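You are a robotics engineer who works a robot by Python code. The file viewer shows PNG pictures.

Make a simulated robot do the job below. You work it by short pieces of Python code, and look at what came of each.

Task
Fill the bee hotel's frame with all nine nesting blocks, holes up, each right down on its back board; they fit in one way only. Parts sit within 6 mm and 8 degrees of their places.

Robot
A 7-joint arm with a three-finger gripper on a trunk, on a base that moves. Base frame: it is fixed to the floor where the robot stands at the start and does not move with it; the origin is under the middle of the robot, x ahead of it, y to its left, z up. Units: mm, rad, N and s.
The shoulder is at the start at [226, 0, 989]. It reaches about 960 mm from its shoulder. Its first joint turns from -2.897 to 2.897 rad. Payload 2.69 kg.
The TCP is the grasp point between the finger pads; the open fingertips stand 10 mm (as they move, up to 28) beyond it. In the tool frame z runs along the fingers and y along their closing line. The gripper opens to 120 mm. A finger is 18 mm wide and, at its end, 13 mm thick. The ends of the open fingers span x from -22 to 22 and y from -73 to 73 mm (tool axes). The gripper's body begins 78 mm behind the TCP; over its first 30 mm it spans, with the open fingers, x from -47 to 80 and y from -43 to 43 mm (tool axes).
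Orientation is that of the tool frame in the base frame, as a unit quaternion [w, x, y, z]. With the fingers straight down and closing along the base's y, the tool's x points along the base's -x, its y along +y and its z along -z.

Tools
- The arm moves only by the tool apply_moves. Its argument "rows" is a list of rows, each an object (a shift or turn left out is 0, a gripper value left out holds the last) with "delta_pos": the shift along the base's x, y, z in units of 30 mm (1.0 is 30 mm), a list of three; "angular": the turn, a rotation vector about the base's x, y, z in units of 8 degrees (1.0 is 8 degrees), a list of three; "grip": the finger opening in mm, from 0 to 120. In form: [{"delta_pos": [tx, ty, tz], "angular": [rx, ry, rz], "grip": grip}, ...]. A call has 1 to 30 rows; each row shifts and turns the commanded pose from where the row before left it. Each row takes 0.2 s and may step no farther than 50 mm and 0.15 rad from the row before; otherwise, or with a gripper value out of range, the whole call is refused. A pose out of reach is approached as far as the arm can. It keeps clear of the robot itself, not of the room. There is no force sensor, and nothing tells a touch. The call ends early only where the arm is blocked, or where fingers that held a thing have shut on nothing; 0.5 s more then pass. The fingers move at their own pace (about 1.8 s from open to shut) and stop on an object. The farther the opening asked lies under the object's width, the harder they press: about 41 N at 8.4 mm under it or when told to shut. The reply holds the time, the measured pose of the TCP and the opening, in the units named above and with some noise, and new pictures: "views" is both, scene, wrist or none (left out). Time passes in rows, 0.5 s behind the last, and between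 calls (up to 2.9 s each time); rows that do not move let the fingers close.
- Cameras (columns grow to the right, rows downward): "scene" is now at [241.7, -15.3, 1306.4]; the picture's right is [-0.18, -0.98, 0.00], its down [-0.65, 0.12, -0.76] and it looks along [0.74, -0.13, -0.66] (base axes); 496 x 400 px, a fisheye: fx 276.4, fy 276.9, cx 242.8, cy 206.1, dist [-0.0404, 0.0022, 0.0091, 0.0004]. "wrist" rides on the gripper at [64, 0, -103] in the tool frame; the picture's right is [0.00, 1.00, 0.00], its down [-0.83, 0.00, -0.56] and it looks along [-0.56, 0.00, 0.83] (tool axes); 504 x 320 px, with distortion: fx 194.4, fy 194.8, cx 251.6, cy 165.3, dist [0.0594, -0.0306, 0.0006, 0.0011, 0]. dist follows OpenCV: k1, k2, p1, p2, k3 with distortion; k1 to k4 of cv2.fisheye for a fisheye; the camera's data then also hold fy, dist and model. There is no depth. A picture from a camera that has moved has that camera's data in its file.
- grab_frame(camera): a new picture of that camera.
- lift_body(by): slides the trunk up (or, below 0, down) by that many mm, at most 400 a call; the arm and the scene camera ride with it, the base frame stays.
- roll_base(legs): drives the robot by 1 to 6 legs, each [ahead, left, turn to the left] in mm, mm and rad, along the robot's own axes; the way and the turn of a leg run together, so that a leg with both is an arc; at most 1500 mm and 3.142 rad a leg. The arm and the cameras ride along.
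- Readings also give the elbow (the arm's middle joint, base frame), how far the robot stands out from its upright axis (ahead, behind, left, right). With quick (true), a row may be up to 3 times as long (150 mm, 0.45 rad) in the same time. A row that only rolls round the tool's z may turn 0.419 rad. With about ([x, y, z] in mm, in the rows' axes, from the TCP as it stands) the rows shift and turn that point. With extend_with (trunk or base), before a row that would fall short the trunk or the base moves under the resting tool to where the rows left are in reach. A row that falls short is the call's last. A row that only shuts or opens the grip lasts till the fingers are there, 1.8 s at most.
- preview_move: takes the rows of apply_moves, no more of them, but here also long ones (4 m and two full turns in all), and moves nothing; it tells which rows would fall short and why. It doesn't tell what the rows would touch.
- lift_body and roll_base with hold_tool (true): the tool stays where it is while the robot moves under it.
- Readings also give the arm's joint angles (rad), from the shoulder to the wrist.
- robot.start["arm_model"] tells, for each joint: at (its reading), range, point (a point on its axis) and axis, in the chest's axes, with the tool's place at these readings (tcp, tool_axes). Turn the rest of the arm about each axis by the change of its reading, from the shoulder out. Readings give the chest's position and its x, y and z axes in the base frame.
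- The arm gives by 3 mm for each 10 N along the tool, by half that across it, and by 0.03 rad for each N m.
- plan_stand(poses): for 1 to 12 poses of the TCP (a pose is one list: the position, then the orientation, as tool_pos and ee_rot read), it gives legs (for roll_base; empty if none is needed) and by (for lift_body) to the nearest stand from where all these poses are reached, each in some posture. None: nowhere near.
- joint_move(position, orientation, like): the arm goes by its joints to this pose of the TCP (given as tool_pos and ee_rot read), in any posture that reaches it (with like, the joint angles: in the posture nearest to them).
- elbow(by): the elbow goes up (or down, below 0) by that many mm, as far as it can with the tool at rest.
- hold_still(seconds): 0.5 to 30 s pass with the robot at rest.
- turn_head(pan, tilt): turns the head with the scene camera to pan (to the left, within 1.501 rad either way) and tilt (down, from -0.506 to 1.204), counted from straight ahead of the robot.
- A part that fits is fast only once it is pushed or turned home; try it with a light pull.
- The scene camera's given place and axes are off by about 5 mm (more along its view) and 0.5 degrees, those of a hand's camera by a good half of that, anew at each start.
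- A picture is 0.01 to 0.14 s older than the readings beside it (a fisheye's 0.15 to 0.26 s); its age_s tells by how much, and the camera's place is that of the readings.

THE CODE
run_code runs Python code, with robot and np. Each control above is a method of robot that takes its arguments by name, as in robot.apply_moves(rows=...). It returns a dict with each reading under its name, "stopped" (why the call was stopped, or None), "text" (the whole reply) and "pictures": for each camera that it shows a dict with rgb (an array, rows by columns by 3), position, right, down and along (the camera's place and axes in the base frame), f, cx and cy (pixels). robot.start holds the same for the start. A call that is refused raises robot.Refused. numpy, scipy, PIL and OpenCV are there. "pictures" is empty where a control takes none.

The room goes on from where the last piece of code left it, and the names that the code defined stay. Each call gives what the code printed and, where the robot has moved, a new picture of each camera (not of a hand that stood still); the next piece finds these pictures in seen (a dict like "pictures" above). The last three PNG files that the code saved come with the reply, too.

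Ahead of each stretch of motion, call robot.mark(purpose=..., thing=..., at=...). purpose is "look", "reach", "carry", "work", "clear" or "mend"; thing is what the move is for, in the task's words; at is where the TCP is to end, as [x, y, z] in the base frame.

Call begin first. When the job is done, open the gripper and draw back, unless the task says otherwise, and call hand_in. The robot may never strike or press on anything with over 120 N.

Request:
begin()

```text
The code runs in /workdir/runs/start0.
clock: 0.0
tool_pos: [453.4, 100.3, 1100.2]
ee_rot: [0.0, 0.0, 1.0, -0.001]
gripper_width: 120.0
joint angles: [-1.641, 1.981, 0.689, 2.077, 0.7, 2.011, 2.302]
elbow: [227.6, 322.3, 1156.8]
trunk travel left (down, up): [-566.0, 47.0]
robot x, y, heading: [1.4, 3.7, 0.001]
stands out: [505.0, 306.0, 397.0, 306.0]
chest position: [125.6, 0.5, 988.6]
chest axes: [[1.0, 0.0, 0.0], [0.0, 1.0, 0.0], [0.0, 0.0, 1.0]]
head pan, tilt: [-0.176, 0.714]
at 0 s; pictures: scene, wrist
```

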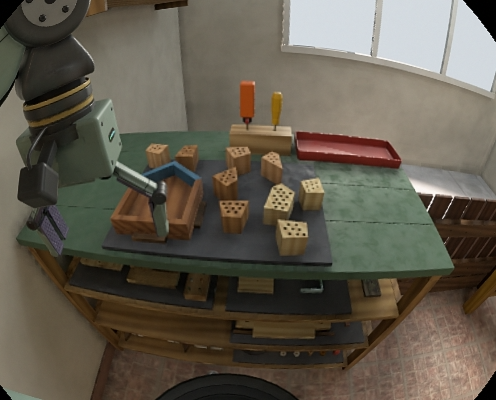

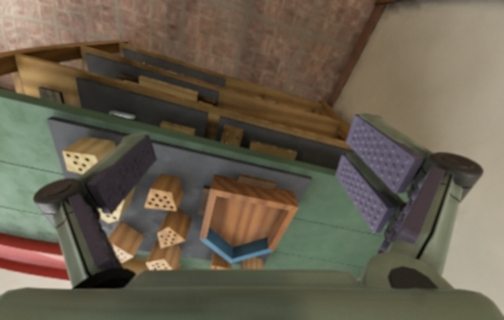

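```python
import cv2, json
from PIL import Image
s=robot.start
print({k:v for k,v in s.items() if k not in('pictures',)})
for c,p in s['pictures'].items():
    print(c,{k:v for k,v in p.items() if k!='rgb'})
def save(a,name,box=None,sc=4):
    if box: a=a[box[1]:box[3],box[0]:box[2]]
    a=cv2.resize(a,None,fx=sc,fy=sc,interpolation=cv2.INTER_CUBIC)
    Image.fromarray(np.clip(a,0,255).astype(np.uint8)).save(name)
save(s['pictures']['scene']['rgb'],'a.png',(90,120,350,280),5)
save(s['pictures']['wrist']['rgb'],'b.png',(40,110,330,290),5)
```

```text
{'stopped': None, 'text': 'clock: 0.0\ntool_pos: [453.4, 100.3, 1100.2]\nee_rot: [0.0, 0.0, 1.0, -0.001]\ngripper_width: 120.0\njoint angles: [-1.641, 1.981, 0.689, 2.077, 0.7, 2.011, 2.302]\nelbow: [227.6, 322.3, 1156.8]\ntrunk travel left (down, up): [-566.0, 47.0]\nrobot x, y, heading: [1.4, 3.7, 0.001]\nstands out: [505.0, 306.0, 397.0, 306.0]\nchest position: [125.6, 0.5, 988.6]\nchest axes: [[1.0, 0.0, 0.0], [0.0, 1.0, 0.0], [0.0, 0.0, 1.0]]\nhead pan, tilt: [-0.176, 0.714]', 'clock': 0.0, 'tool_pos': [453.4, 100.3, 1100.2], 'ee_rot': [0.0, 0.0, 1.0, -0.001], 'gripper_width': 120.0, 'joint angles': [-1.641, 1.981, 0.689, 2.077, 0.7, 2.011, 2.302], 'elbow': [227.6, 322.3, 1156.8], 'trunk travel left (down, up)': [-566.0, 47.0], 'robot x, y, heading': [1.4, 3.7, 0.001], 'stands out': [505.0, 306.0, 397.0, 306.0], 'chest position': [125.6, 0.5, 988.6], 'chest axes': [[1.0, 0.0, 0.0], [0.0, 1.0, 0.0], [0.0, 0.0, 1.0]], 'head pan, tilt': [-0.176, 0.714], 'arm_model': {'at': [-1.64043, 1.98182, 0.68888, 2.07694, 0.70023, 2.00992, 2.30296], 'range': [[-2.86234, 2.86234], [-1.15192, 2.16421], [-2.56563, 2.56563], [0.03491, 2.56563], [-2.86234, 2.86234], [-2.00713, 2.00713], [-3.00197, 3.00197]], 'point': [[100.0, 0.0, 100.0],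 [100.0, 0.0, 0.0], [93.1, 98.8, 43.1], [100.2, 319.9, 168.8], [179.0, 266.0, 242.2], [327.0, 101.1, 346.3], [327.0, 101.1, 276.3]], 'axis': [[0.0, 0.0, -1.0], [0.9976, 0.0696, 0.0], [-0.0638, 0.9145, 0.3995], [0.7524, 0.3071, -0.5828], [0.6044, -0.6737, 0.4253], [0.7442, 0.668, 0.0006], [0.0005, 0.0003, -1.0]], 'slides': [False, False, False, False, False, False, False], 'tcp': [327.1, 101.2, 110.9], 'tool_axes': [[-1.0, 0.0006, -0.0005], [0.0006, 1.0, 0.0003], [0.0005, 0.0003, -1.0]]}}
scene {'position': array([ 241.7,  -15.3, 1306.4]), 'right': array([-0.176 , -0.9844,  0.    ]), 'down': array([-0.6452,  0.1154, -0.7553]), 'along': array([ 0.7435, -0.133 , -0.6554]), 'f': 276.4, 'cx': 242.8, 'cy': 206.1, 'fy': 276.9, 'dist': array([-0.0404,  0.0022,  0.0091,  0.0004]), 'model': 'fisheye', 'age_s': 0.18}
wrist {'position': array([ 388.4,   99.5, 1203.1]), 'right': array([-3.8e-03,  1.0e+00, -2.0e-04]), 'down': array([0.8313, 0.0033, 0.5558]), 'along': array([ 0.5558,  0.002 , -0.8313]), 'f': 194.4, 'cx': 251.6, 'cy': 165.3, 'fy': 194.8, 'dist': array([ 0.0594, -0.0306,  0.0006,  0.0011,  0.    ]), 'model': 'radial', 'age_s': 0.021}
at 0 s; pictures: a.png, b.png
```

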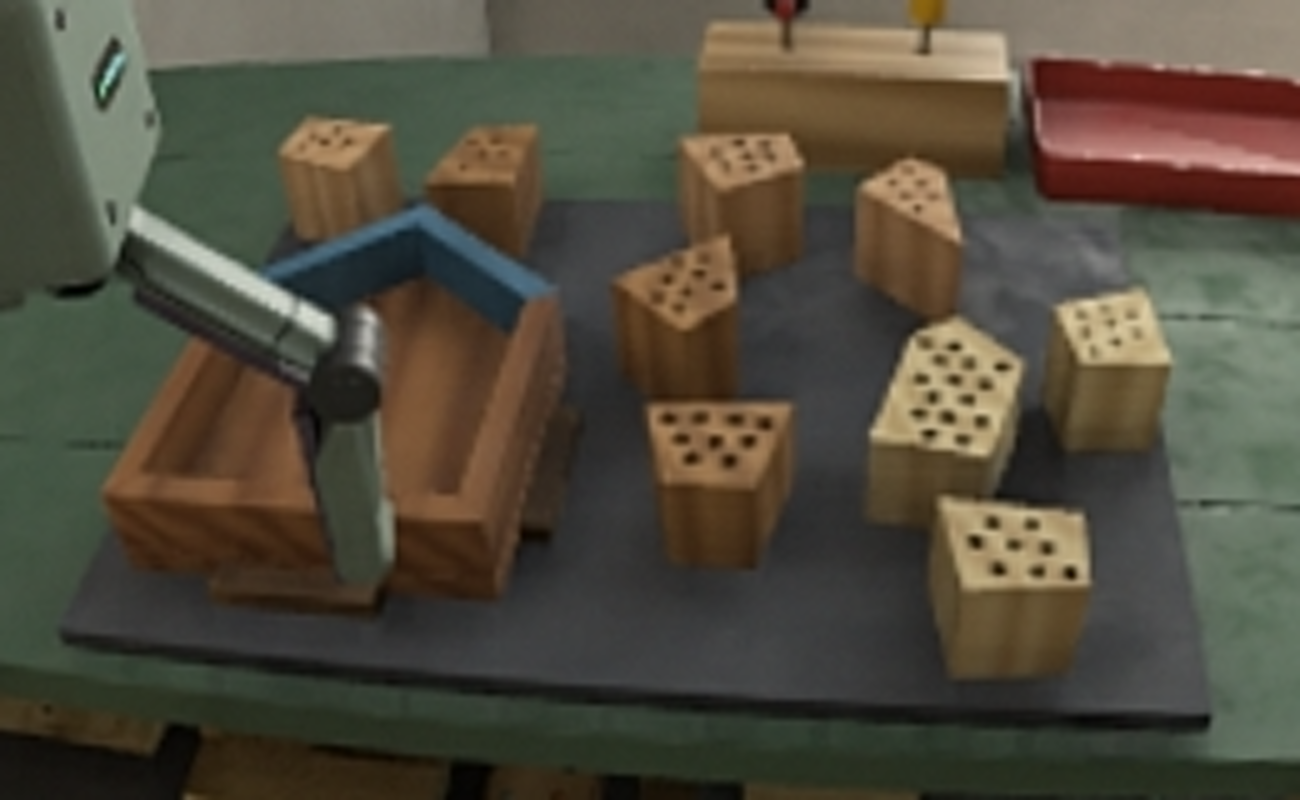

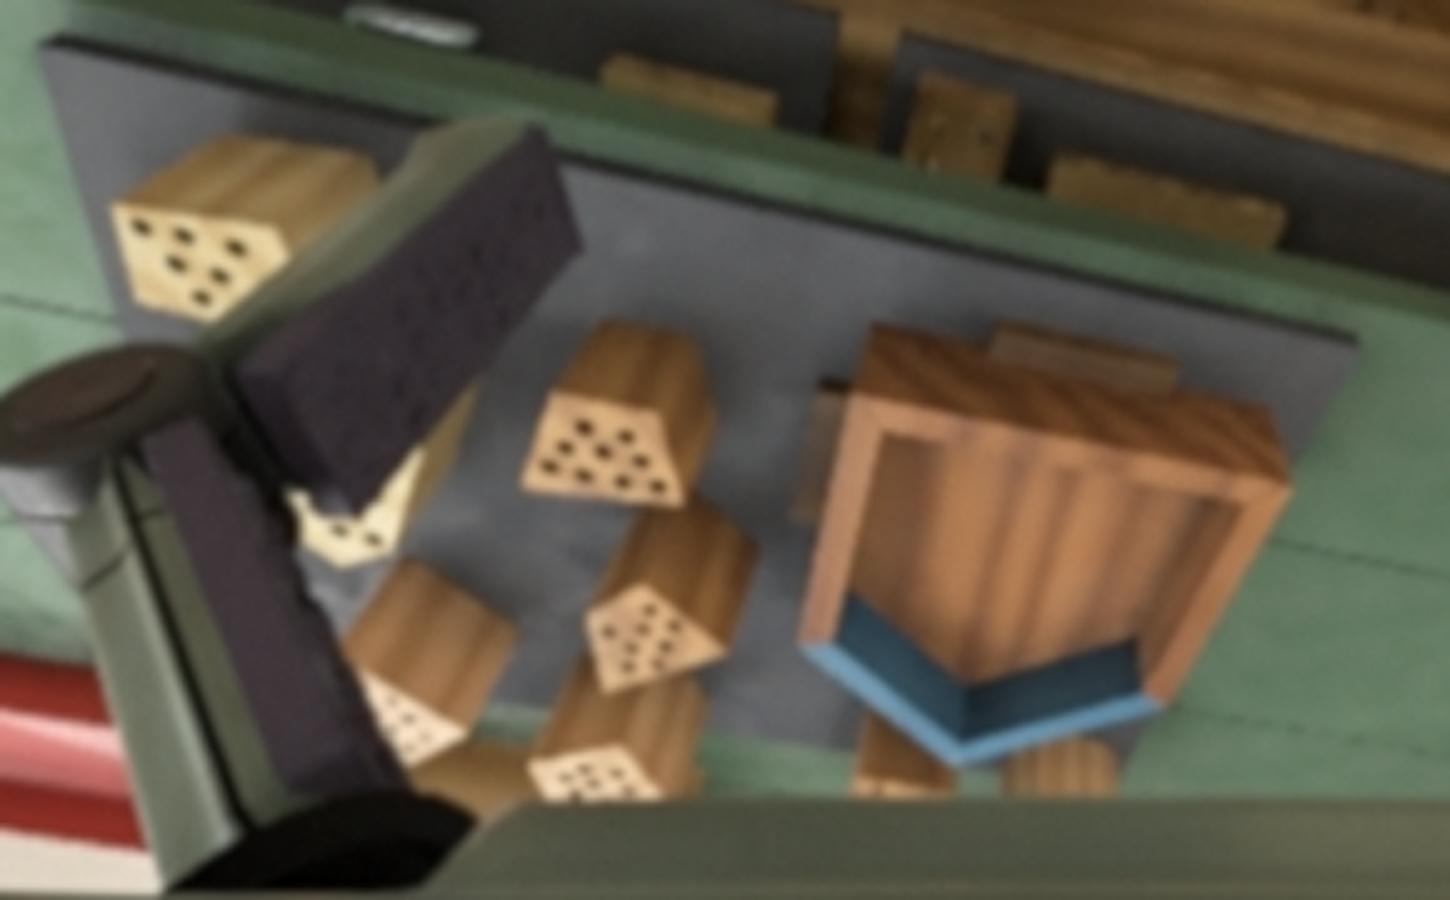

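```python
def Kof(p): return np.array([[p['f'],0,p['cx']],[0,p.get('fy',p['f']),p['cy']],[0,0,1.]])
def Rof(p):
    R=np.array([p['right'],p['down'],p['along']],float)
    u,_,v=np.linalg.svd(R); return u@v
def proj(p,X):
    X=np.asarray(X,float); sh=X.shape[:-1]
    Y=(X.reshape(-1,3)-p['position'])@Rof(p).T
    d=p['dist']
    if p['model']=='fisheye':
        r=np.hypot(Y[:,0],Y[:,1])+1e-12; th=np.arctan2(r,Y[:,2])
        td=th*(1+d[0]*th**2+d[1]*th**4+d[2]*th**6+d[3]*th**8)
        x=Y[:,0]/r*td; y=Y[:,1]/r*td
    else:
        a=Y[:,0]/Y[:,2]; b=Y[:,1]/Y[:,2]; r2=a*a+b*b
        r2c=np.minimum(r2,2.8)
        k=1+d[0]*r2c+d[1]*r2c**2+d[4]*r2c**3
        x=a*k+2*d[2]*a*b+d[3]*(r2+2*a*a); y=b*k+d[2]*(r2+2*b*b)+2*d[3]*a*b
    return np.stack([x*p['f']+p['cx'],y*p['fy']+p['cy']],-1).reshape(sh+(2,))
def ray(p,uv):
    uv=np.asarray(uv,float).reshape(-1,1,2)
    if p['model']=='fisheye': n=cv2.fisheye.undistortPoints(uv,Kof(p),np.array(p['dist'],float))
    else: n=cv2.undistortPointsIter(uv,Kof(p),np.array(p['dist'],float),None,None,(3,100,1e-9))
    n=n.reshape(-1,2); d=np.c_[n,np.ones(len(n))]@Rof(p)
    return d/np.linalg.norm(d,axis=1)[:,None]
def onz(p,uv,z):
    d=ray(p,uv); t=(z-p['position'][2])/d[:,2]
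    return p['position']+d*t[:,None]
def tri(obs):
    A=np.zeros((3,3));b=np.zeros(3)
    for p,uv in obs:
        d=ray(p,uv)[0]; M=np.eye(3)-np.outer(d,d); A+=M; b+=M@p['position']
    X=np.linalg.solve(A,b)
    return X,[np.round(proj(p,X)-uv,1) for p,uv in obs]
def avg(cam,n=8):
    ps=[robot.grab_frame(camera=cam)['pictures'][cam] for _ in range(n)]
    p=dict(ps[-1]); p['rgb']=np.mean([q['rgb'].astype(np.float32) for q in ps],0)
    for k in('position','right','down','along'): p[k]=np.mean([q[k] for q in ps],0)
    p['sd']=np.std([q['position'] for q in ps],0)
    return p
np.set_printoptions(precision=2,suppress=True,linewidth=160)
S0=avg('scene');W0=avg('wrist')
print(S0['position'],S0['sd'],W0['position'],W0['sd'])
fs=lambda x,y:np.array([(x+.5)/5-.5+90,(y+.5)/5-.5+120]); fw=lambda x,y:np.array([(x+.5)/5-.5+40,(y+.5)/5-.5+110])
for n,a,b in [('matL',(62,630),(1358,345)),('matR',(1210,714),(42,50)),('blk top',(646,402),(684,506)),('blk top',(795,403),(523,487)),('blk top',(755,487),(553,393)),('blk top',(660,482),(658,408)),('blk bot',(754,568),(606,320)),('apex',(422,203),(960,765)),('fr',(105,492),(1292,484)),('fr',(484,520),(856,392)),('fr bot',(498,598),(875,325)),('y',(1090,588),(112,205)),('inner apex',(420,277),(968,688))]:
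    print(n,tri([(S0,fs(*a)),(W0,fw(*b))]))
save(S0['rgb'],'a.png',(90,120,350,280),5)
```

```text
[ 241.7  -15.3 1306.4] [0. 0. 0.] [ 388.4   99.5 1203.1] [0. 0. 0.]
matL (array([605.76, 206.62, 923.05]), [array([-0.6,  0.7]), array([-0.8,  0.8])])
matR (array([ 512.18, -235.94,  892.71]), [array([-0.6,  2.3]), array([-1.5,  2.5])])
blk top (array([668.34, -42.  , 947.42]), [array([-0.2,  2.5]), array([-0.9,  2.8])])
blk top (array([ 663.46, -102.38,  942.02]), [array([-0.2,  2.5]), array([-1. ,  2.7])])
blk top (array([615.31, -77.19, 944.19]), [array([-0.4,  2.5]), array([-1.1,  2.7])])
blk top (array([620.06, -41.46, 947.5 ]), [array([-0.4,  2.8]), array([-1.2,  3. ])])
blk bot (array([615.94, -76.44, 899.78]), [array([-0.4,  2.1]), array([-1. ,  2.1])])
apex (array([850.08,  53.05, 943.68]), [array([0.3, 2.4]), array([-0.1,  2.9])])
fr (array([641.07, 180.21, 959.72]), [array([-0.6,  1.6]), array([-0.9,  1.8])])
fr (array([615.99,  26.72, 943.16]), [array([-0.6,  2.6]), array([-1.1,  2.7])])
fr bot (array([616.13,  27.04, 901.38]), [array([-0.5,  1.8]), array([-0.8,  1.8])])
y (array([ 540.21, -185.44,  945.85]), [array([-0.5,  2.6]), array([-1.6,  2.9])])
inner apex (array([816.89,  56.6 , 923.03]), [array([0.1, 1.6]), array([-0.1,  1.9])])
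at 0 s; pictures: a.png
```

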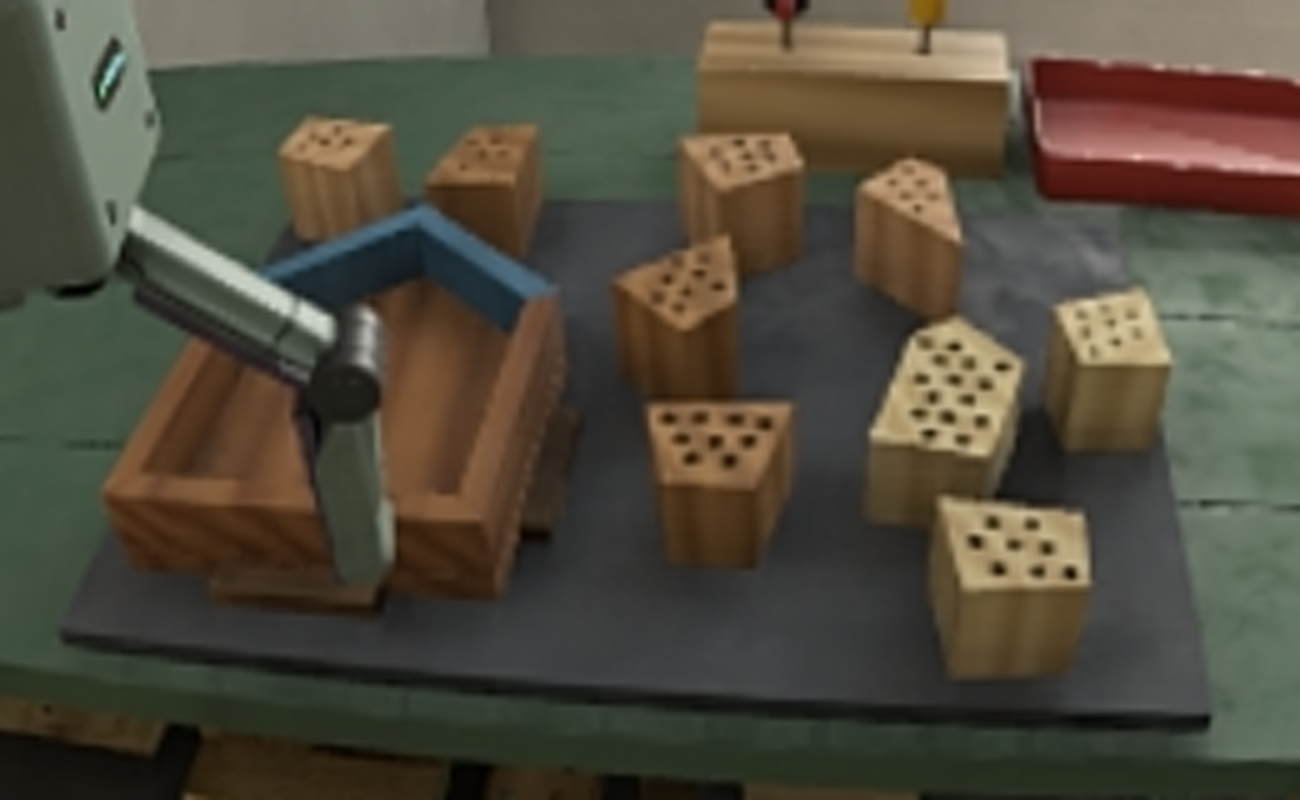

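```python
def ortho(p,z,x0,x1,y0,y1,sc=3):
    xs=x1-(np.arange(int((x1-x0)*sc))+.5)/sc; ys=y1-(np.arange(int((y1-y0)*sc))+.5)/sc
    Y,X=np.meshgrid(ys,xs); uv=proj(p,np.stack([X,Y,np.full_like(X,z)],-1)).astype(np.float32)
    return np.clip(cv2.remap(p['rgb'].astype(np.float32),uv[...,0],uv[...,1],cv2.INTER_CUBIC),0,255).astype(np.uint8)
def grid(im,x0,x1,y0,y1,sc,step=50):
    im=im.copy()
    for x in range(int(np.ceil(x0/step))*step,int(x1)+1,step):
        v=int((x1-x)*sc); cv2.line(im,(0,v),(10,v),(255,255,0),1); cv2.putText(im,str(x),(12,v+4),0,.45,(255,255,0),1)
    for y in range(int(np.ceil(y0/step))*step,int(y1)+1,step):
        u=int((y1-y)*sc); cv2.line(im,(u,0),(u,10),(255,255,0),1); cv2.putText(im,str(y),(u-14,24),0,.45,(255,255,0),1)
    return im
B=(480,1000,-300,240)
Image.fromarray(grid(ortho(S0,945,*B,2.5),*B,2.5)).save('a.png')
```

```text
at 0 s; pictures: a.png
```

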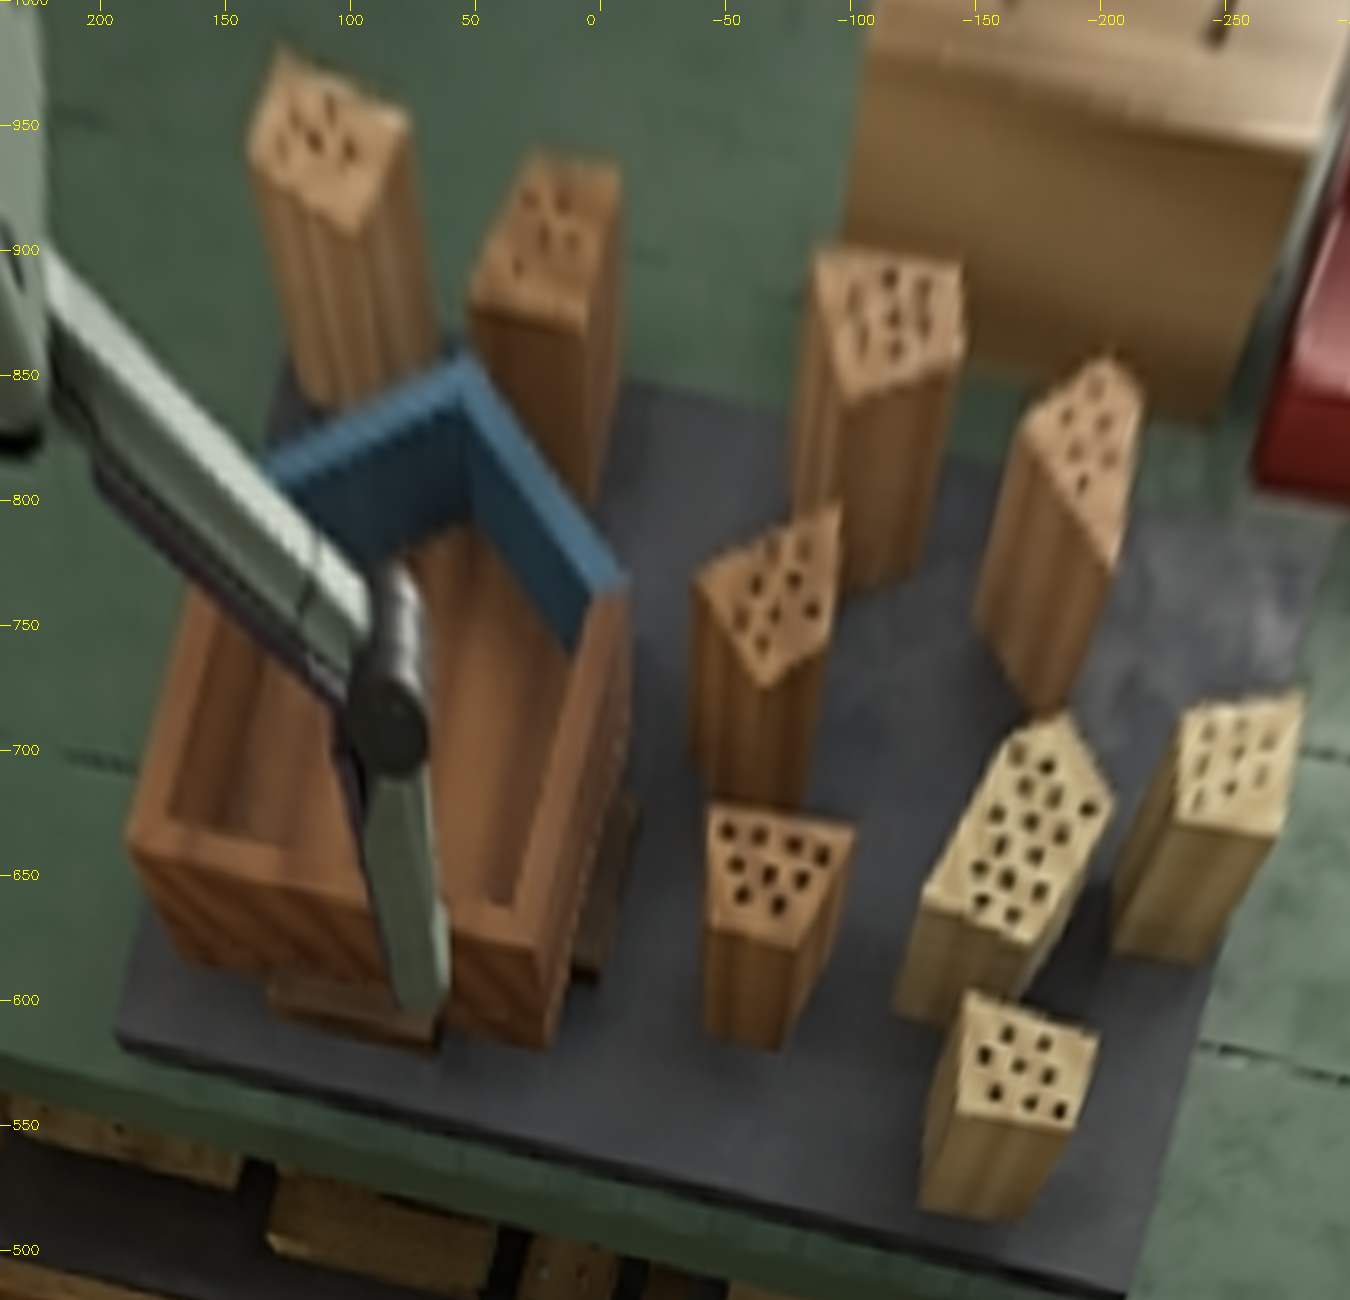

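```python
from scipy.spatial.transform import Rotation as Rot
R_DOWN=np.diag([-1.,1,-1])
def Rt(yaw,tilt=0):
    # yaw deg about base z ; tilt deg about tool y (positive: camera looks more straight down)
    return Rot.from_euler('z',yaw,degrees=True).as_matrix()@Rot.from_euler('y',tilt,degrees=True).as_matrix()@R_DOWN
def q_of(R):
    q=Rot.from_matrix(R).as_quat(); return [q[3],q[0],q[1],q[2]]
def R_of(q): return Rot.from_quat([q[1],q[2],q[3],q[0]]).as_matrix()
poses=[[950,110,1030]+q_of(Rt(0)),[950,110,940]+q_of(Rt(90)),[905,20,1030]+q_of(Rt(0)),[875,-115,1030]+q_of(Rt(0)),[570,-170,935]+q_of(Rt(0)),[690,-255,935]+q_of(Rt(0)),[650,60,945]+q_of(Rt(0))]
print(robot.plan_stand(poses=[[float(x) for x in p] for p in poses])['text'])
for uv in [(20,243),(100,259),(200,272),(330,279),(450,272)]:
    print(uv,onz(S0,uv,880))
for uv in [(110,345),(220,362),(345,368)]:
    print(uv,onz(S0,uv,0),onz(S0,uv,100))
save(S0['rgb'],'a.png',None,3)
```

```text
legs: [[225.0, 0.0, 0.0]]
by: 0.0
(20, 243) [[682.83 504.28 880.  ]]
(100, 259) [[609.86 228.28 880.  ]]
(200, 272) [[552.7   11.36 880.  ]]
(330, 279) [[ 488.66 -227.72  880.  ]]
(450, 272) [[ 416.53 -527.19  880.  ]]
(110, 345) [[764.52 591.14   0.  ]] [[724.5  544.72 100.  ]]
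(220, 362) [[636.75  23.64   0.  ]] [[606.51  20.66 100.  ]]
(345, 368) [[ 459.46 -557.68    0.  ]] [[ 442.79 -516.16  100.  ]]
at 0 s; pictures: scene, wrist, a.png
```

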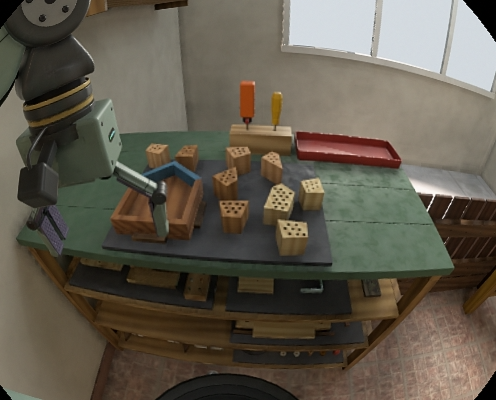

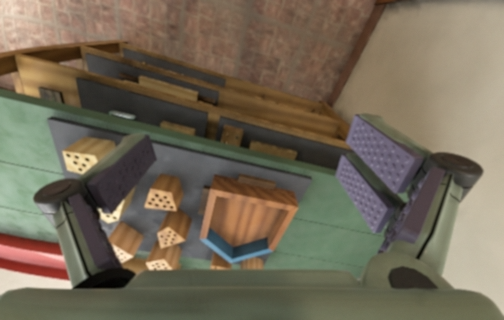

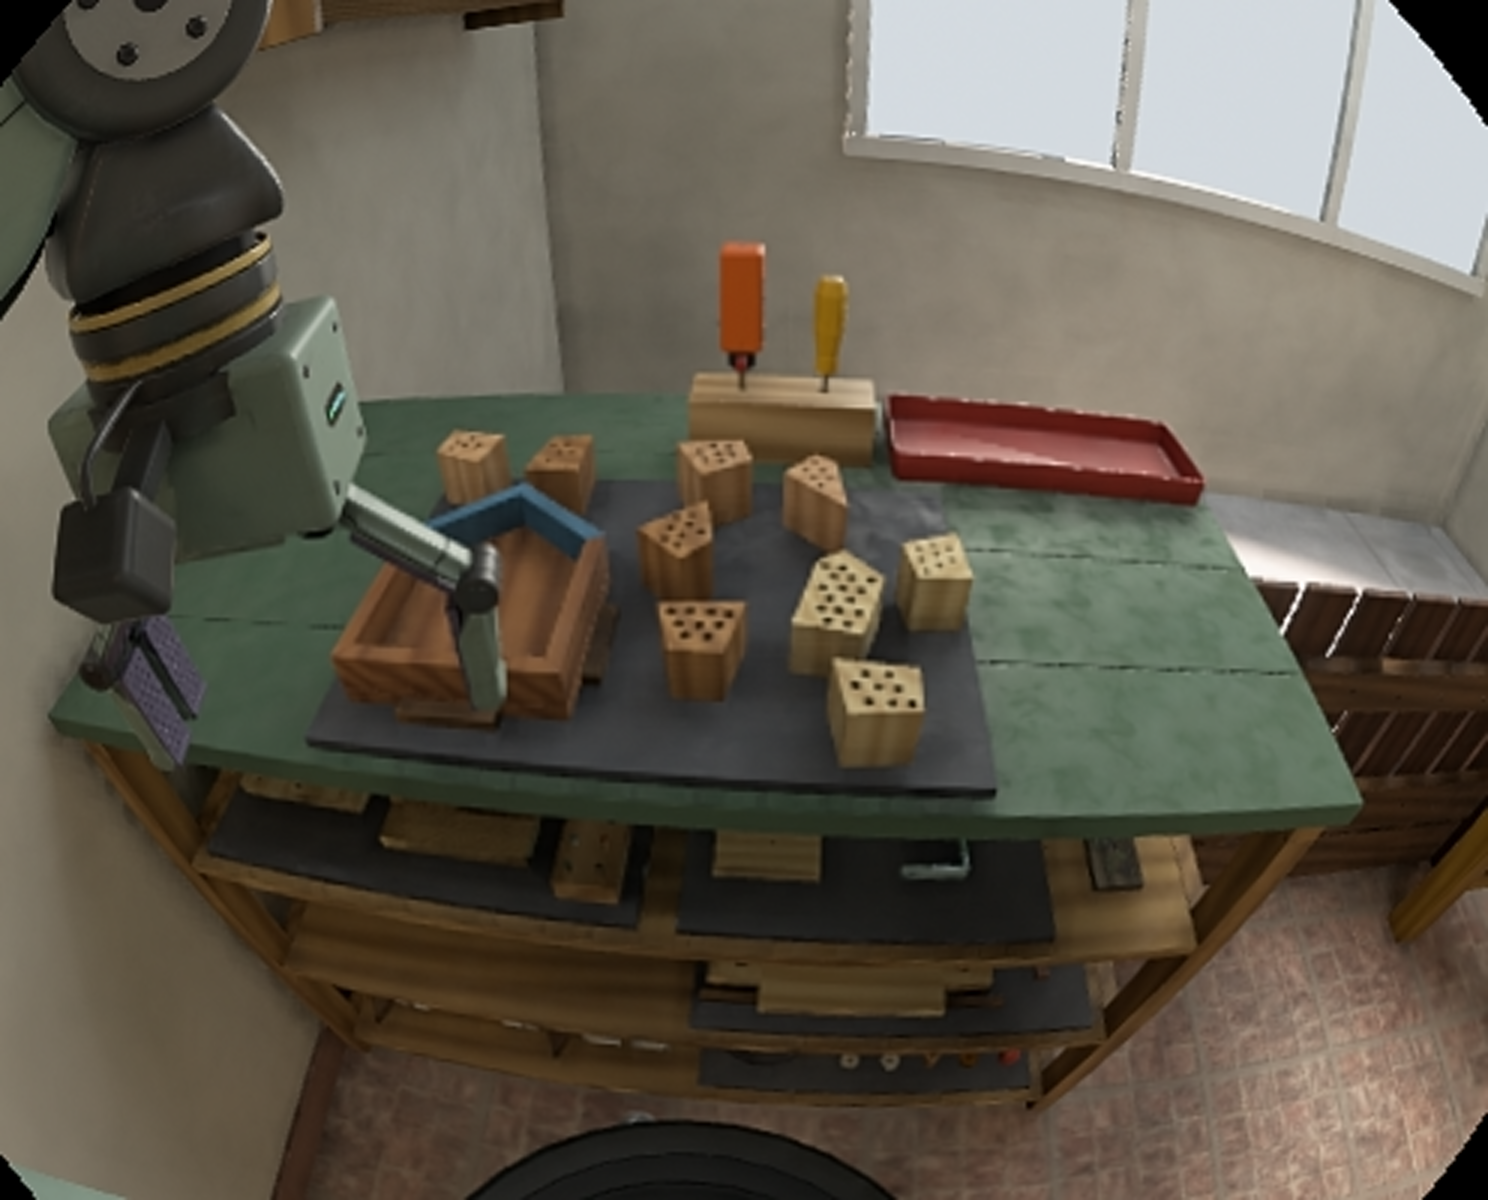

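```python
robot.mark(purpose="reach",thing="nesting blocks",at=[593,100,1100])
r=robot.roll_base(legs=[[140,0,0]]); print(r['text'])
S1=avg('scene');W1=avg('wrist')
print({k:v for k,v in S1.items() if k!='rgb'});print({k:v for k,v in W1.items() if k!='rgb'})
g=robot.grab_frame(camera='wrist'); print(g['text'], g.keys())
save(S1['rgb'],'a.png',(60,140,380,380),4)
save(W1['rgb'],'b.png',None,3)
```

```text
clock: 1.6
tool_pos: [593.4, 101.5, 1099.6]
ee_rot: [0.0, 0.0, 1.0, -0.001]
gripper_width: 120.0
joint angles: [-1.641, 1.983, 0.689, 2.077, 0.7, 2.011, 2.302]
elbow: [363.5, 319.5, 1158.6]
trunk travel left (down, up): [-566.0, 47.0]
robot x, y, heading: [139.0, 1.3, -0.002]
stands out: [505.0, 306.0, 397.0, 306.0]
chest position: [266.1, 0.2, 989.8]
chest axes: [[1.0, 0.0, -0.0004], [0.0, 1.0, 0.0], [0.0004, 0.0, 1.0]]
head pan, tilt: [-0.176, 0.716]
{'position': array([ 381.1,  -15.3, 1306.2]), 'right': array([-0.18, -0.98,  0.  ]), 'down': array([-0.65,  0.12, -0.76]), 'along': array([ 0.74, -0.13, -0.66]), 'f': 276.4, 'cx': 242.8, 'cy': 206.1, 'fy': 276.9, 'dist': array([-0.04,  0.  ,  0.01,  0.  ]), 'model': 'fisheye', 'age_s': 0.159, 'sd': array([0., 0., 0.])}
{'position': array([ 529.3,  102. , 1203.5]), 'right': array([-0.,  1., -0.]), 'down': array([0.83, 0.  , 0.56]), 'along': array([ 0.56,  0.  , -0.83]), 'f': 194.4, 'cx': 251.6, 'cy': 165.3, 'fy': 194.8, 'dist': array([ 0.06, -0.03,  0.  ,  0.  ,  0.  ]), 'model': 'radial', 'age_s': 0.034, 'sd': array([0., 0., 0.])}
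taken dict_keys(['stopped', 'text', 'taken', 'pictures'])
at 2 s; pictures: scene, wrist, a.png, b.png
```

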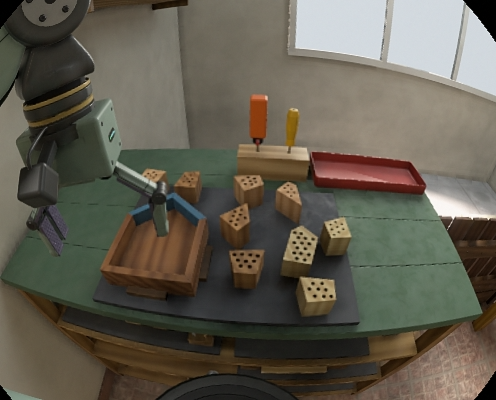

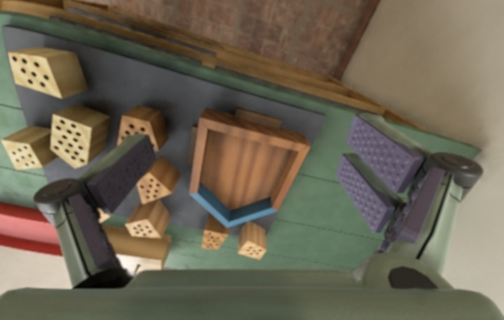

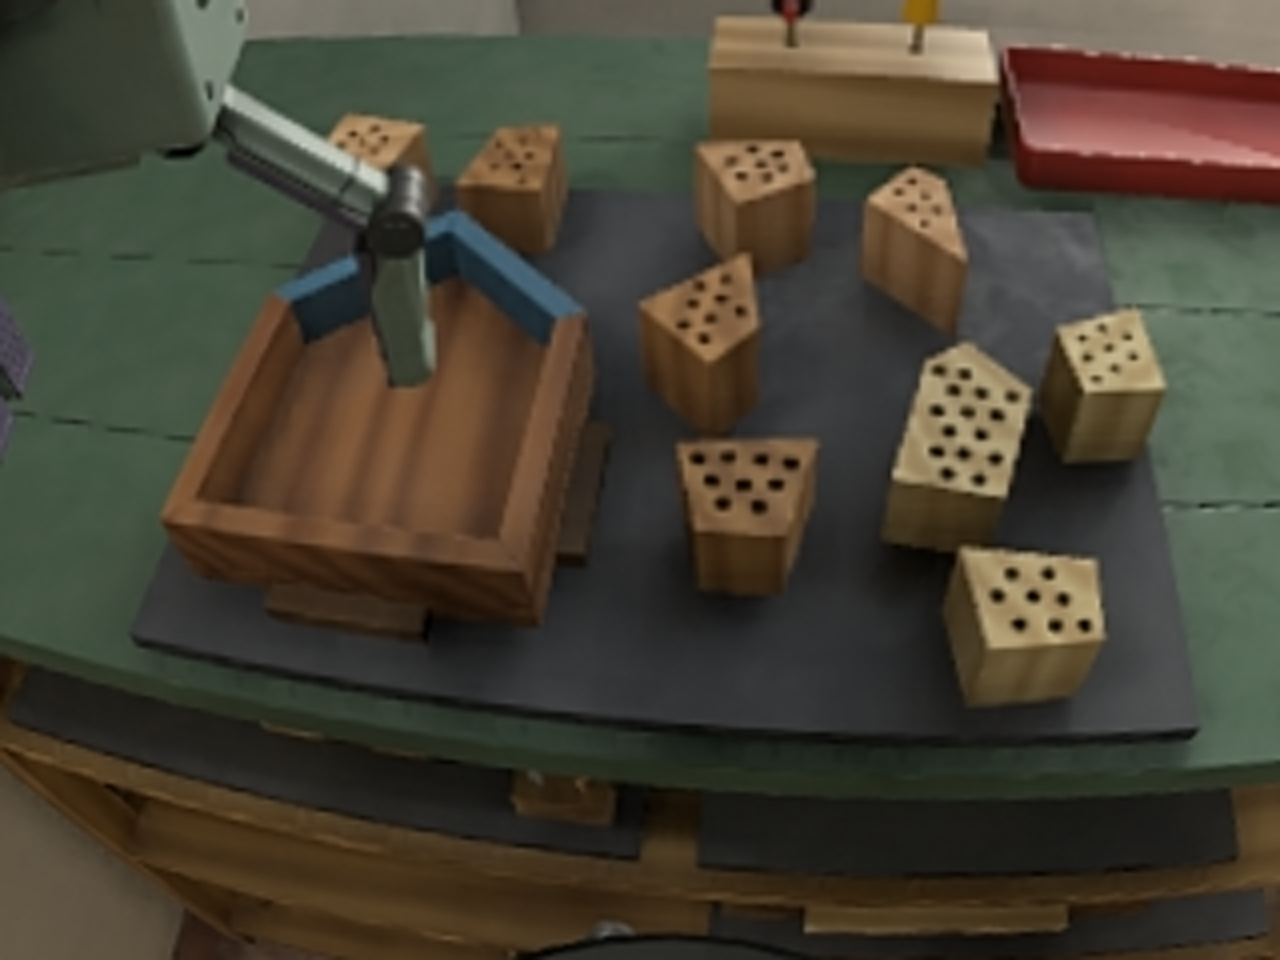

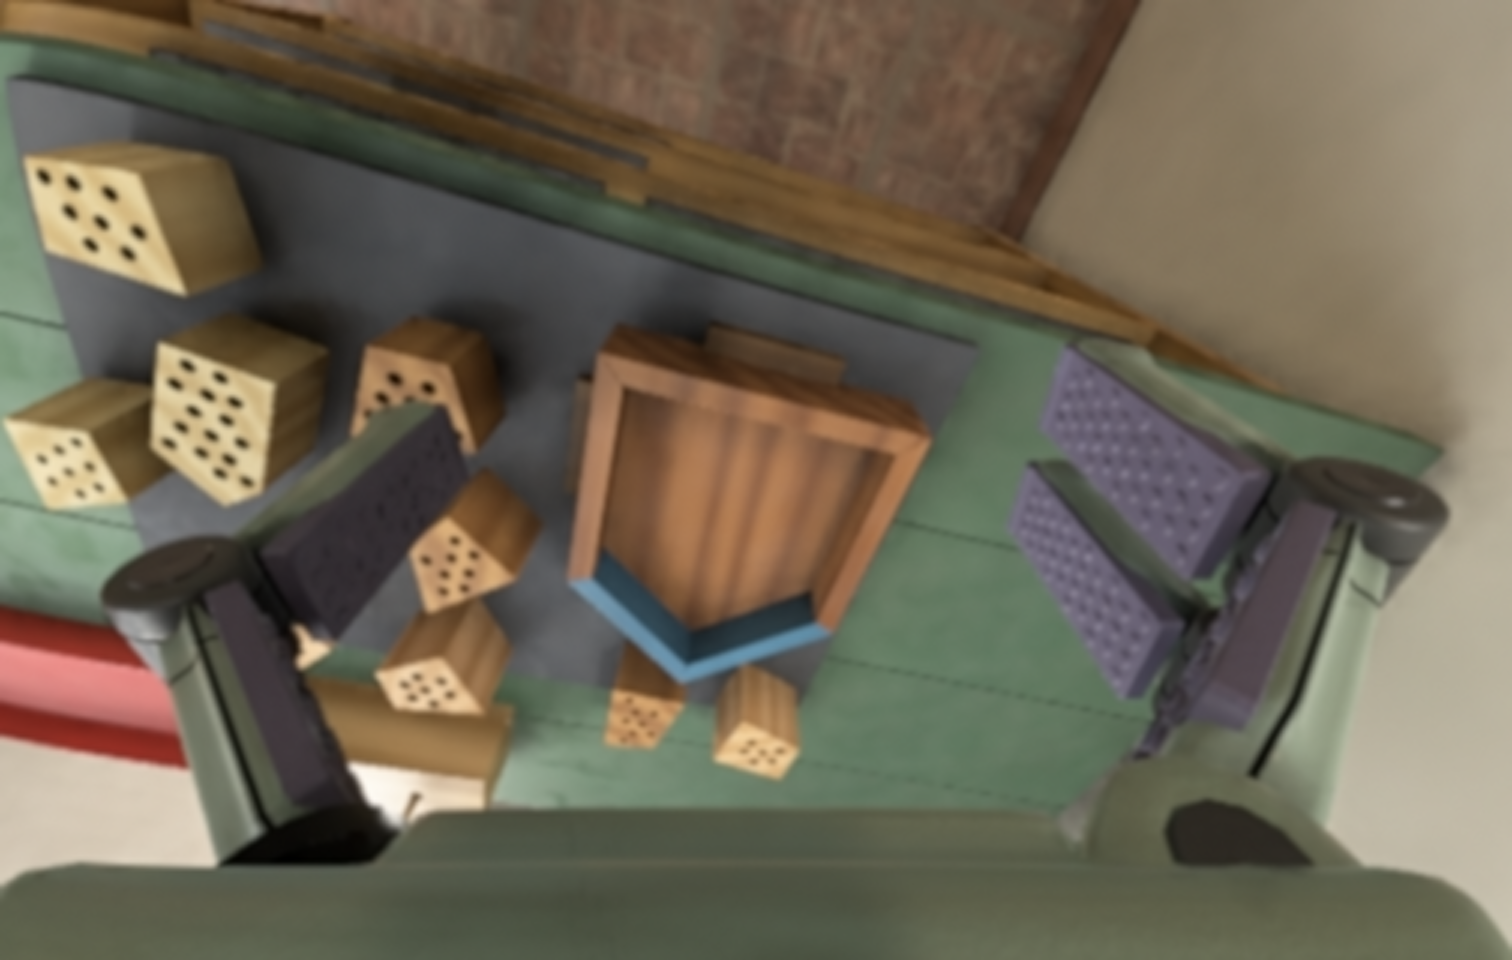

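```python
from scipy.optimize import least_squares
fs1=lambda x,y:np.array([(x+.5)/4-.5+60,(y+.5)/4-.5+140]); fw1=lambda x,y:np.array([(x+.5)/3-.5,(y+.5)/3-.5])
N=None
pts={
'S1':dict(A=[(350,115),(425,124),N,N],B=[(499,127),(560,125),(545,190),(459,183)],C=[(697,143),(801,140),(815,177),(735,203)],D=[(865,203),(912,166),(944,179),(968,262)],E=[(640,302),(748,252),(759,324),(709,363)],F=[(677,442),(818,439),(787,535),(695,531)],G=[(927,360),(967,342),(1032,388),(1004,497),(888,481)],H=[(1056,325),(1138,309),(1165,388),(1078,396)],I=[(959,547),(1098,559),(1105,639),(987,648)],
 FO=[(163,520),(276,291),(453,210),(586,314),(528,570)],FI=[(196,499),(293,301),(450,230),(557,319),(501,540)]),
'W1':dict(A=[(781,779),(715,762),(743,722),(799,752)],B=[(655,748),(606,744),(614,688),(683,703)],C=[(486,714),(396,712),(377,676),(443,666)],E=[(514,578),(428,614),N,(447,516)],F=[(474,452),N,(366,347),(447,363)],G=[(262,492),(229,505),(150,447),(158,340),(276,381)],H=[(129,503),(49,509),(6,420),(87,431)],I=[(186,295),(47,252),(24,155),(139,172)],
 FO=[(932,438),(831,631),(685,683),(570,582),(598,352)],FI=[(895,455),(815,622),(686,664),(592,580),(623,386)]),
'S0':dict(A=[(309,117),(393,125),(351,167),(279,153)],B=[(472,127),(538,125),(514,185),(427,179)],C=[(681,136),(790,133),(804,166),(722,190)],D=[(857,189),(908,156),(942,167),(963,241)],E=[(613,281),(729,234),(738,298),(684,332)],F=[(646,402),(795,403),(755,487),(660,482)],G=[(915,331),(958,315),(1025,359),(989,456),(868,437)],H=[(1053,301),(1142,288),(1172,361),(1080,366)],I=[(938,496),(1085,511),(1090,588),(963,589)],
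 FO=[(105,492),N,(422,203),(558,291),(484,520)]),
'W0':dict(E=[(727,653),(607,694),(585,617),(641,581)],F=[(684,506),(523,487),(553,393),(658,408)],I=[N,(135,302),(112,205),(279,226)],FO=[(1292,484),(1160,706),(960,765),(802,648),(856,392)],FI=[(1243,502),(1143,692),(960,742),(833,644),(884,430)])}
bots={'S1':[('I',2,(1072,698)),('I',3,(970,706)),('F',2,(781,594)),('F',3,(700,590)),('H',2,(1139,458)),('H',3,(1064,463)),('D',3,(952,336)),('D',0,(864,276)),('G',4,(884,542)),('FO',4,(541,624)),('FO',0,(197,576))],
'W1':[('I',0,(262,266)),('I',3,(224,157)),('G',4,(329,350)),('E',0,(541,523)),('F',2,(416,317)),('F',3,(483,331)),('FO',4,(618,324)),('FO',0,(908,399))],
'S0':[('F',2,(754,568)),('F',3,(668,564)),('I',2,(1066,676)),('I',3,(952,679))],'W0':[('F',2,(606,320)),('FO',4,(875,325))]}
V=dict(S0=S0,S1=S1,W0=W0,W1=W1)
names=list('ABCDEFGHI')+['FO','FI']
poly={}
for n in names:
    src='S0' if n=='A' else 'S1'
    f={'S0':fs,'S1':fs1}[src]
    poly[n]=onz(V[src],[f(*a) for a in pts[src][n]],945)[:,:2]
FF=dict(S0=fs,S1=fs1,W0=fw,W1=fw1)
def corr(p,m,e=np.zeros(6)):
    R=Rof(p); q=dict(p)
    q['position']=p['position']+m[:3]@R+e[:3]
    R2=Rot.from_rotvec(m[3:6]).as_matrix()@R@Rot.from_rotvec(e[3:]).as_matrix().T
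    q['right'],q['down'],q['along']=R2; return q
def unpack(x):
    i=0;P={}
    for n in names:
        k=len(poly[n])*2; P[n]=x[i:i+k].reshape(-1,2); i+=k
    z=x[i:i+3]; i+=3
    M={'S':x[i:i+6],'W':x[i+6:i+12]}; i+=12
    E={v:x[i+6*j:i+6*j+6] for j,v in enumerate(V)}
    return P,z,M,E
def res(x):
    P,z,M,E=unpack(x); r=[]
    for v in V:
        c=corr(V[v],M[v[0]],E[v])
        for n,l in pts[v].items():
            for j,a in enumerate(l):
                if a: r+=list((proj(c,[*P[n][j],z[1] if len(n)==2 else z[0]])-FF[v](*a))/.4)
        for n,j,a in bots[v]: r+=list((proj(c,[*P[n][j],z[2]])-FF[v](*a))/.6)
        r+=list(E[v]/([.7]*3+[.002]*3))
    r+=list(M['S']/([4]*3+[.007]*3))+list(M['W']/([2.5]*3+[.004]*3))
    return np.array(r)
x0=np.r_[np.concatenate([poly[n].ravel() for n in names]),945,945,895,np.zeros(12+6*len(V))]
o=least_squares(res,x0,loss='soft_l1',x_scale='jac')
P,z,M,E=unpack(o.x); print(z,np.std(o.fun)); np.set_printoptions(precision=4);print(M,E);np.set_printoptions(precision=2)
def desc(p):
    e=np.roll(p,-1,0)-p; L=np.linalg.norm(e,axis=1); a=np.arctan2(e[:,1],e[:,0]); ang=180-np.degrees((np.roll(a,1)-a)%(2*np.pi))
    return L,ang,abs(np.sum(p[:,0]*np.roll(p[:,1],-1)-p[:,1]*np.roll(p[:,0],-1)))/2
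for n in names: print(n,P[n].mean(0),*desc(P[n]))
print(sum(desc(P[n])[2] for n in 'ABCDEFGHI'))
```

```text
[924.54 918.9  873.66] 1.208341714542583
{'S': array([ 0.9204,  4.6613, -3.3735,  0.01  , -0.0014, -0.0105]), 'W': array([ 0.0694,  1.7588,  0.7051, -0.0026, -0.0113, -0.0012])} {'S0': array([-0.0629, -0.2977,  0.1065,  0.0003,  0.0014, -0.0004]), 'S1': array([-0.0612,  0.2903, -0.1257,  0.0001, -0.0008, -0.    ]), 'W0': array([ 0.1998,  0.0853,  0.4891,  0.0014, -0.0008,  0.0019]), 'W1': array([-0.0689, -0.0794, -0.4566, -0.0002,  0.0018, -0.0013])}
A [961.51 111.19] [59.02 53.14 57.87 39.89] [ 85.87  90.17  76.49 107.47] 2669.243478540877
B [920.52  18.51] [38.63 66.9  51.85 59.48] [105.4   87.05  82.43  85.12] 2827.130894402815
C [ 882.45 -125.41] [62.13 38.27 49.95 60.62] [ 71.17  95.28 107.42  86.13] 2694.6240000591715
D [ 832.16 -205.8 ] [46.88 21.28 73.48 70.65] [ 94.66  95.22 126.84  43.28] 2276.2040585774084
E [767.43 -78.29] [67.07 54.03 34.59 54.77] [ 85.19  57.43 137.71  79.67] 2458.775160621057
F [657.66 -69.8 ] [62.5  52.23 36.9  49.3 ] [ 79.31  71.61 106.65 102.42] 2437.2685544810993
G [ 679.26 -177.39] [24.69 42.01 67.62 50.43 75.27] [139.33 100.27 118.57  97.69  84.14] 4168.949131556779
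H [ 697.75 -263.51] [48.86 56.45 43.13 46.87] [99.12 75.66 93.1  92.13] 2346.1957214297
I [ 574.87 -175.84] [58.32 40.5  48.43 49.93] [75.78 92.44 97.   94.79] 2384.794244154509
FO [762.6   85.93] [156.81 114.47 119.84 156.47 179.73] [ 89.35 132.67  98.03 130.33  89.62] 34722.975626141946
FI [762.04  85.51] [135.2   98.97  97.63 136.26 152.07] [ 89.75 130.47  99.7  130.59  89.49] 25279.729821689507
24263.185243823416
at 2 s; pictures: none, as the robot has not moved
```

```python
from scipy.ndimage import map_coordinates, gaussian_filter
BL=list('ABCDEFGHI')
def area_c(p):
    x,y=p.T;x2,y2=np.roll(x,-1),np.roll(y,-1);c=x*y2-x2*y;A=c.sum()/2
    return np.array([((x+x2)*c).sum(),((y+y2)*c).sum()])/(6*A)
def outn(p):
    e=np.roll(p,-1,0)-p; n=np.c_[e[:,1],-e[:,0]]; n/=np.linalg.norm(n,axis=1)[:,None]
    if np.dot(n[0],p[0]-p.mean(0))<0: n=-n
    return n
def occluded(C,X,pr,grow=1.0):
    p,z0,z1=pr; n=outn(p)
    Nn=np.r_[np.c_[n,np.zeros(len(n))],[[0,0,1],[0,0,-1]]]; d=np.r_[(n*p).sum(1)+grow,z1+grow,-z0]
    D=X-C; a=D@Nn.T; b=d-Nn@C
    with np.errstate(divide='ignore',invalid='ignore'): t=b/a
    lo=np.max(np.where(a<0,t,-9),1); hi=np.min(np.where(a>0,t,9),1)
    return (lo<hi)&(lo<0.985)&(hi>0)
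def sample(img,uv):
    uv=uv.astype(np.float32); sh=uv.shape[:-1]
    return np.stack([map_coordinates(img[...,c],[uv[...,1].ravel(),uv[...,0].ravel()],order=3,mode='nearest',prefilter=False) for c in range(3)],-1).reshape(sh+(3,))
from scipy.ndimage import spline_filter
def spl(p):
    if 'spl' not in p: p['spl']=np.stack([spline_filter(p['rgb'][...,c].astype(float),3) for c in range(3)],-1)
    return p['spl']
cams={v:corr(V[v],M[v[0]],E[v]) for v in V}
tiles=[]
for v in ['S1','W1','S0']:
    row=[]
    for n in BL:
        c=area_c(P[n]); im=ortho(cams[v],z[0],c[0]-55,c[0]+55,c[1]-45,c[1]+45,3.5).copy()
        pp=np.c_[(c[1]+45-P[n][:,1])*3.5-.5,(c[0]+55-P[n][:,0])*3.5-.5]
        for q in pp: cv2.circle(im,(int(q[0]*16),int(q[1]*16)),32,(0,255,255),-1,16,4)
        row.append(im)
    tiles.append(row)
Image.fromarray(np.vstack([np.hstack(r[:5]) for r in tiles])).save('a.png')
Image.fromarray(np.vstack([np.hstack(r[5:]) for r in tiles])).save('b.png')
```

```text
at 2 s; pictures: a.png, b.png
```

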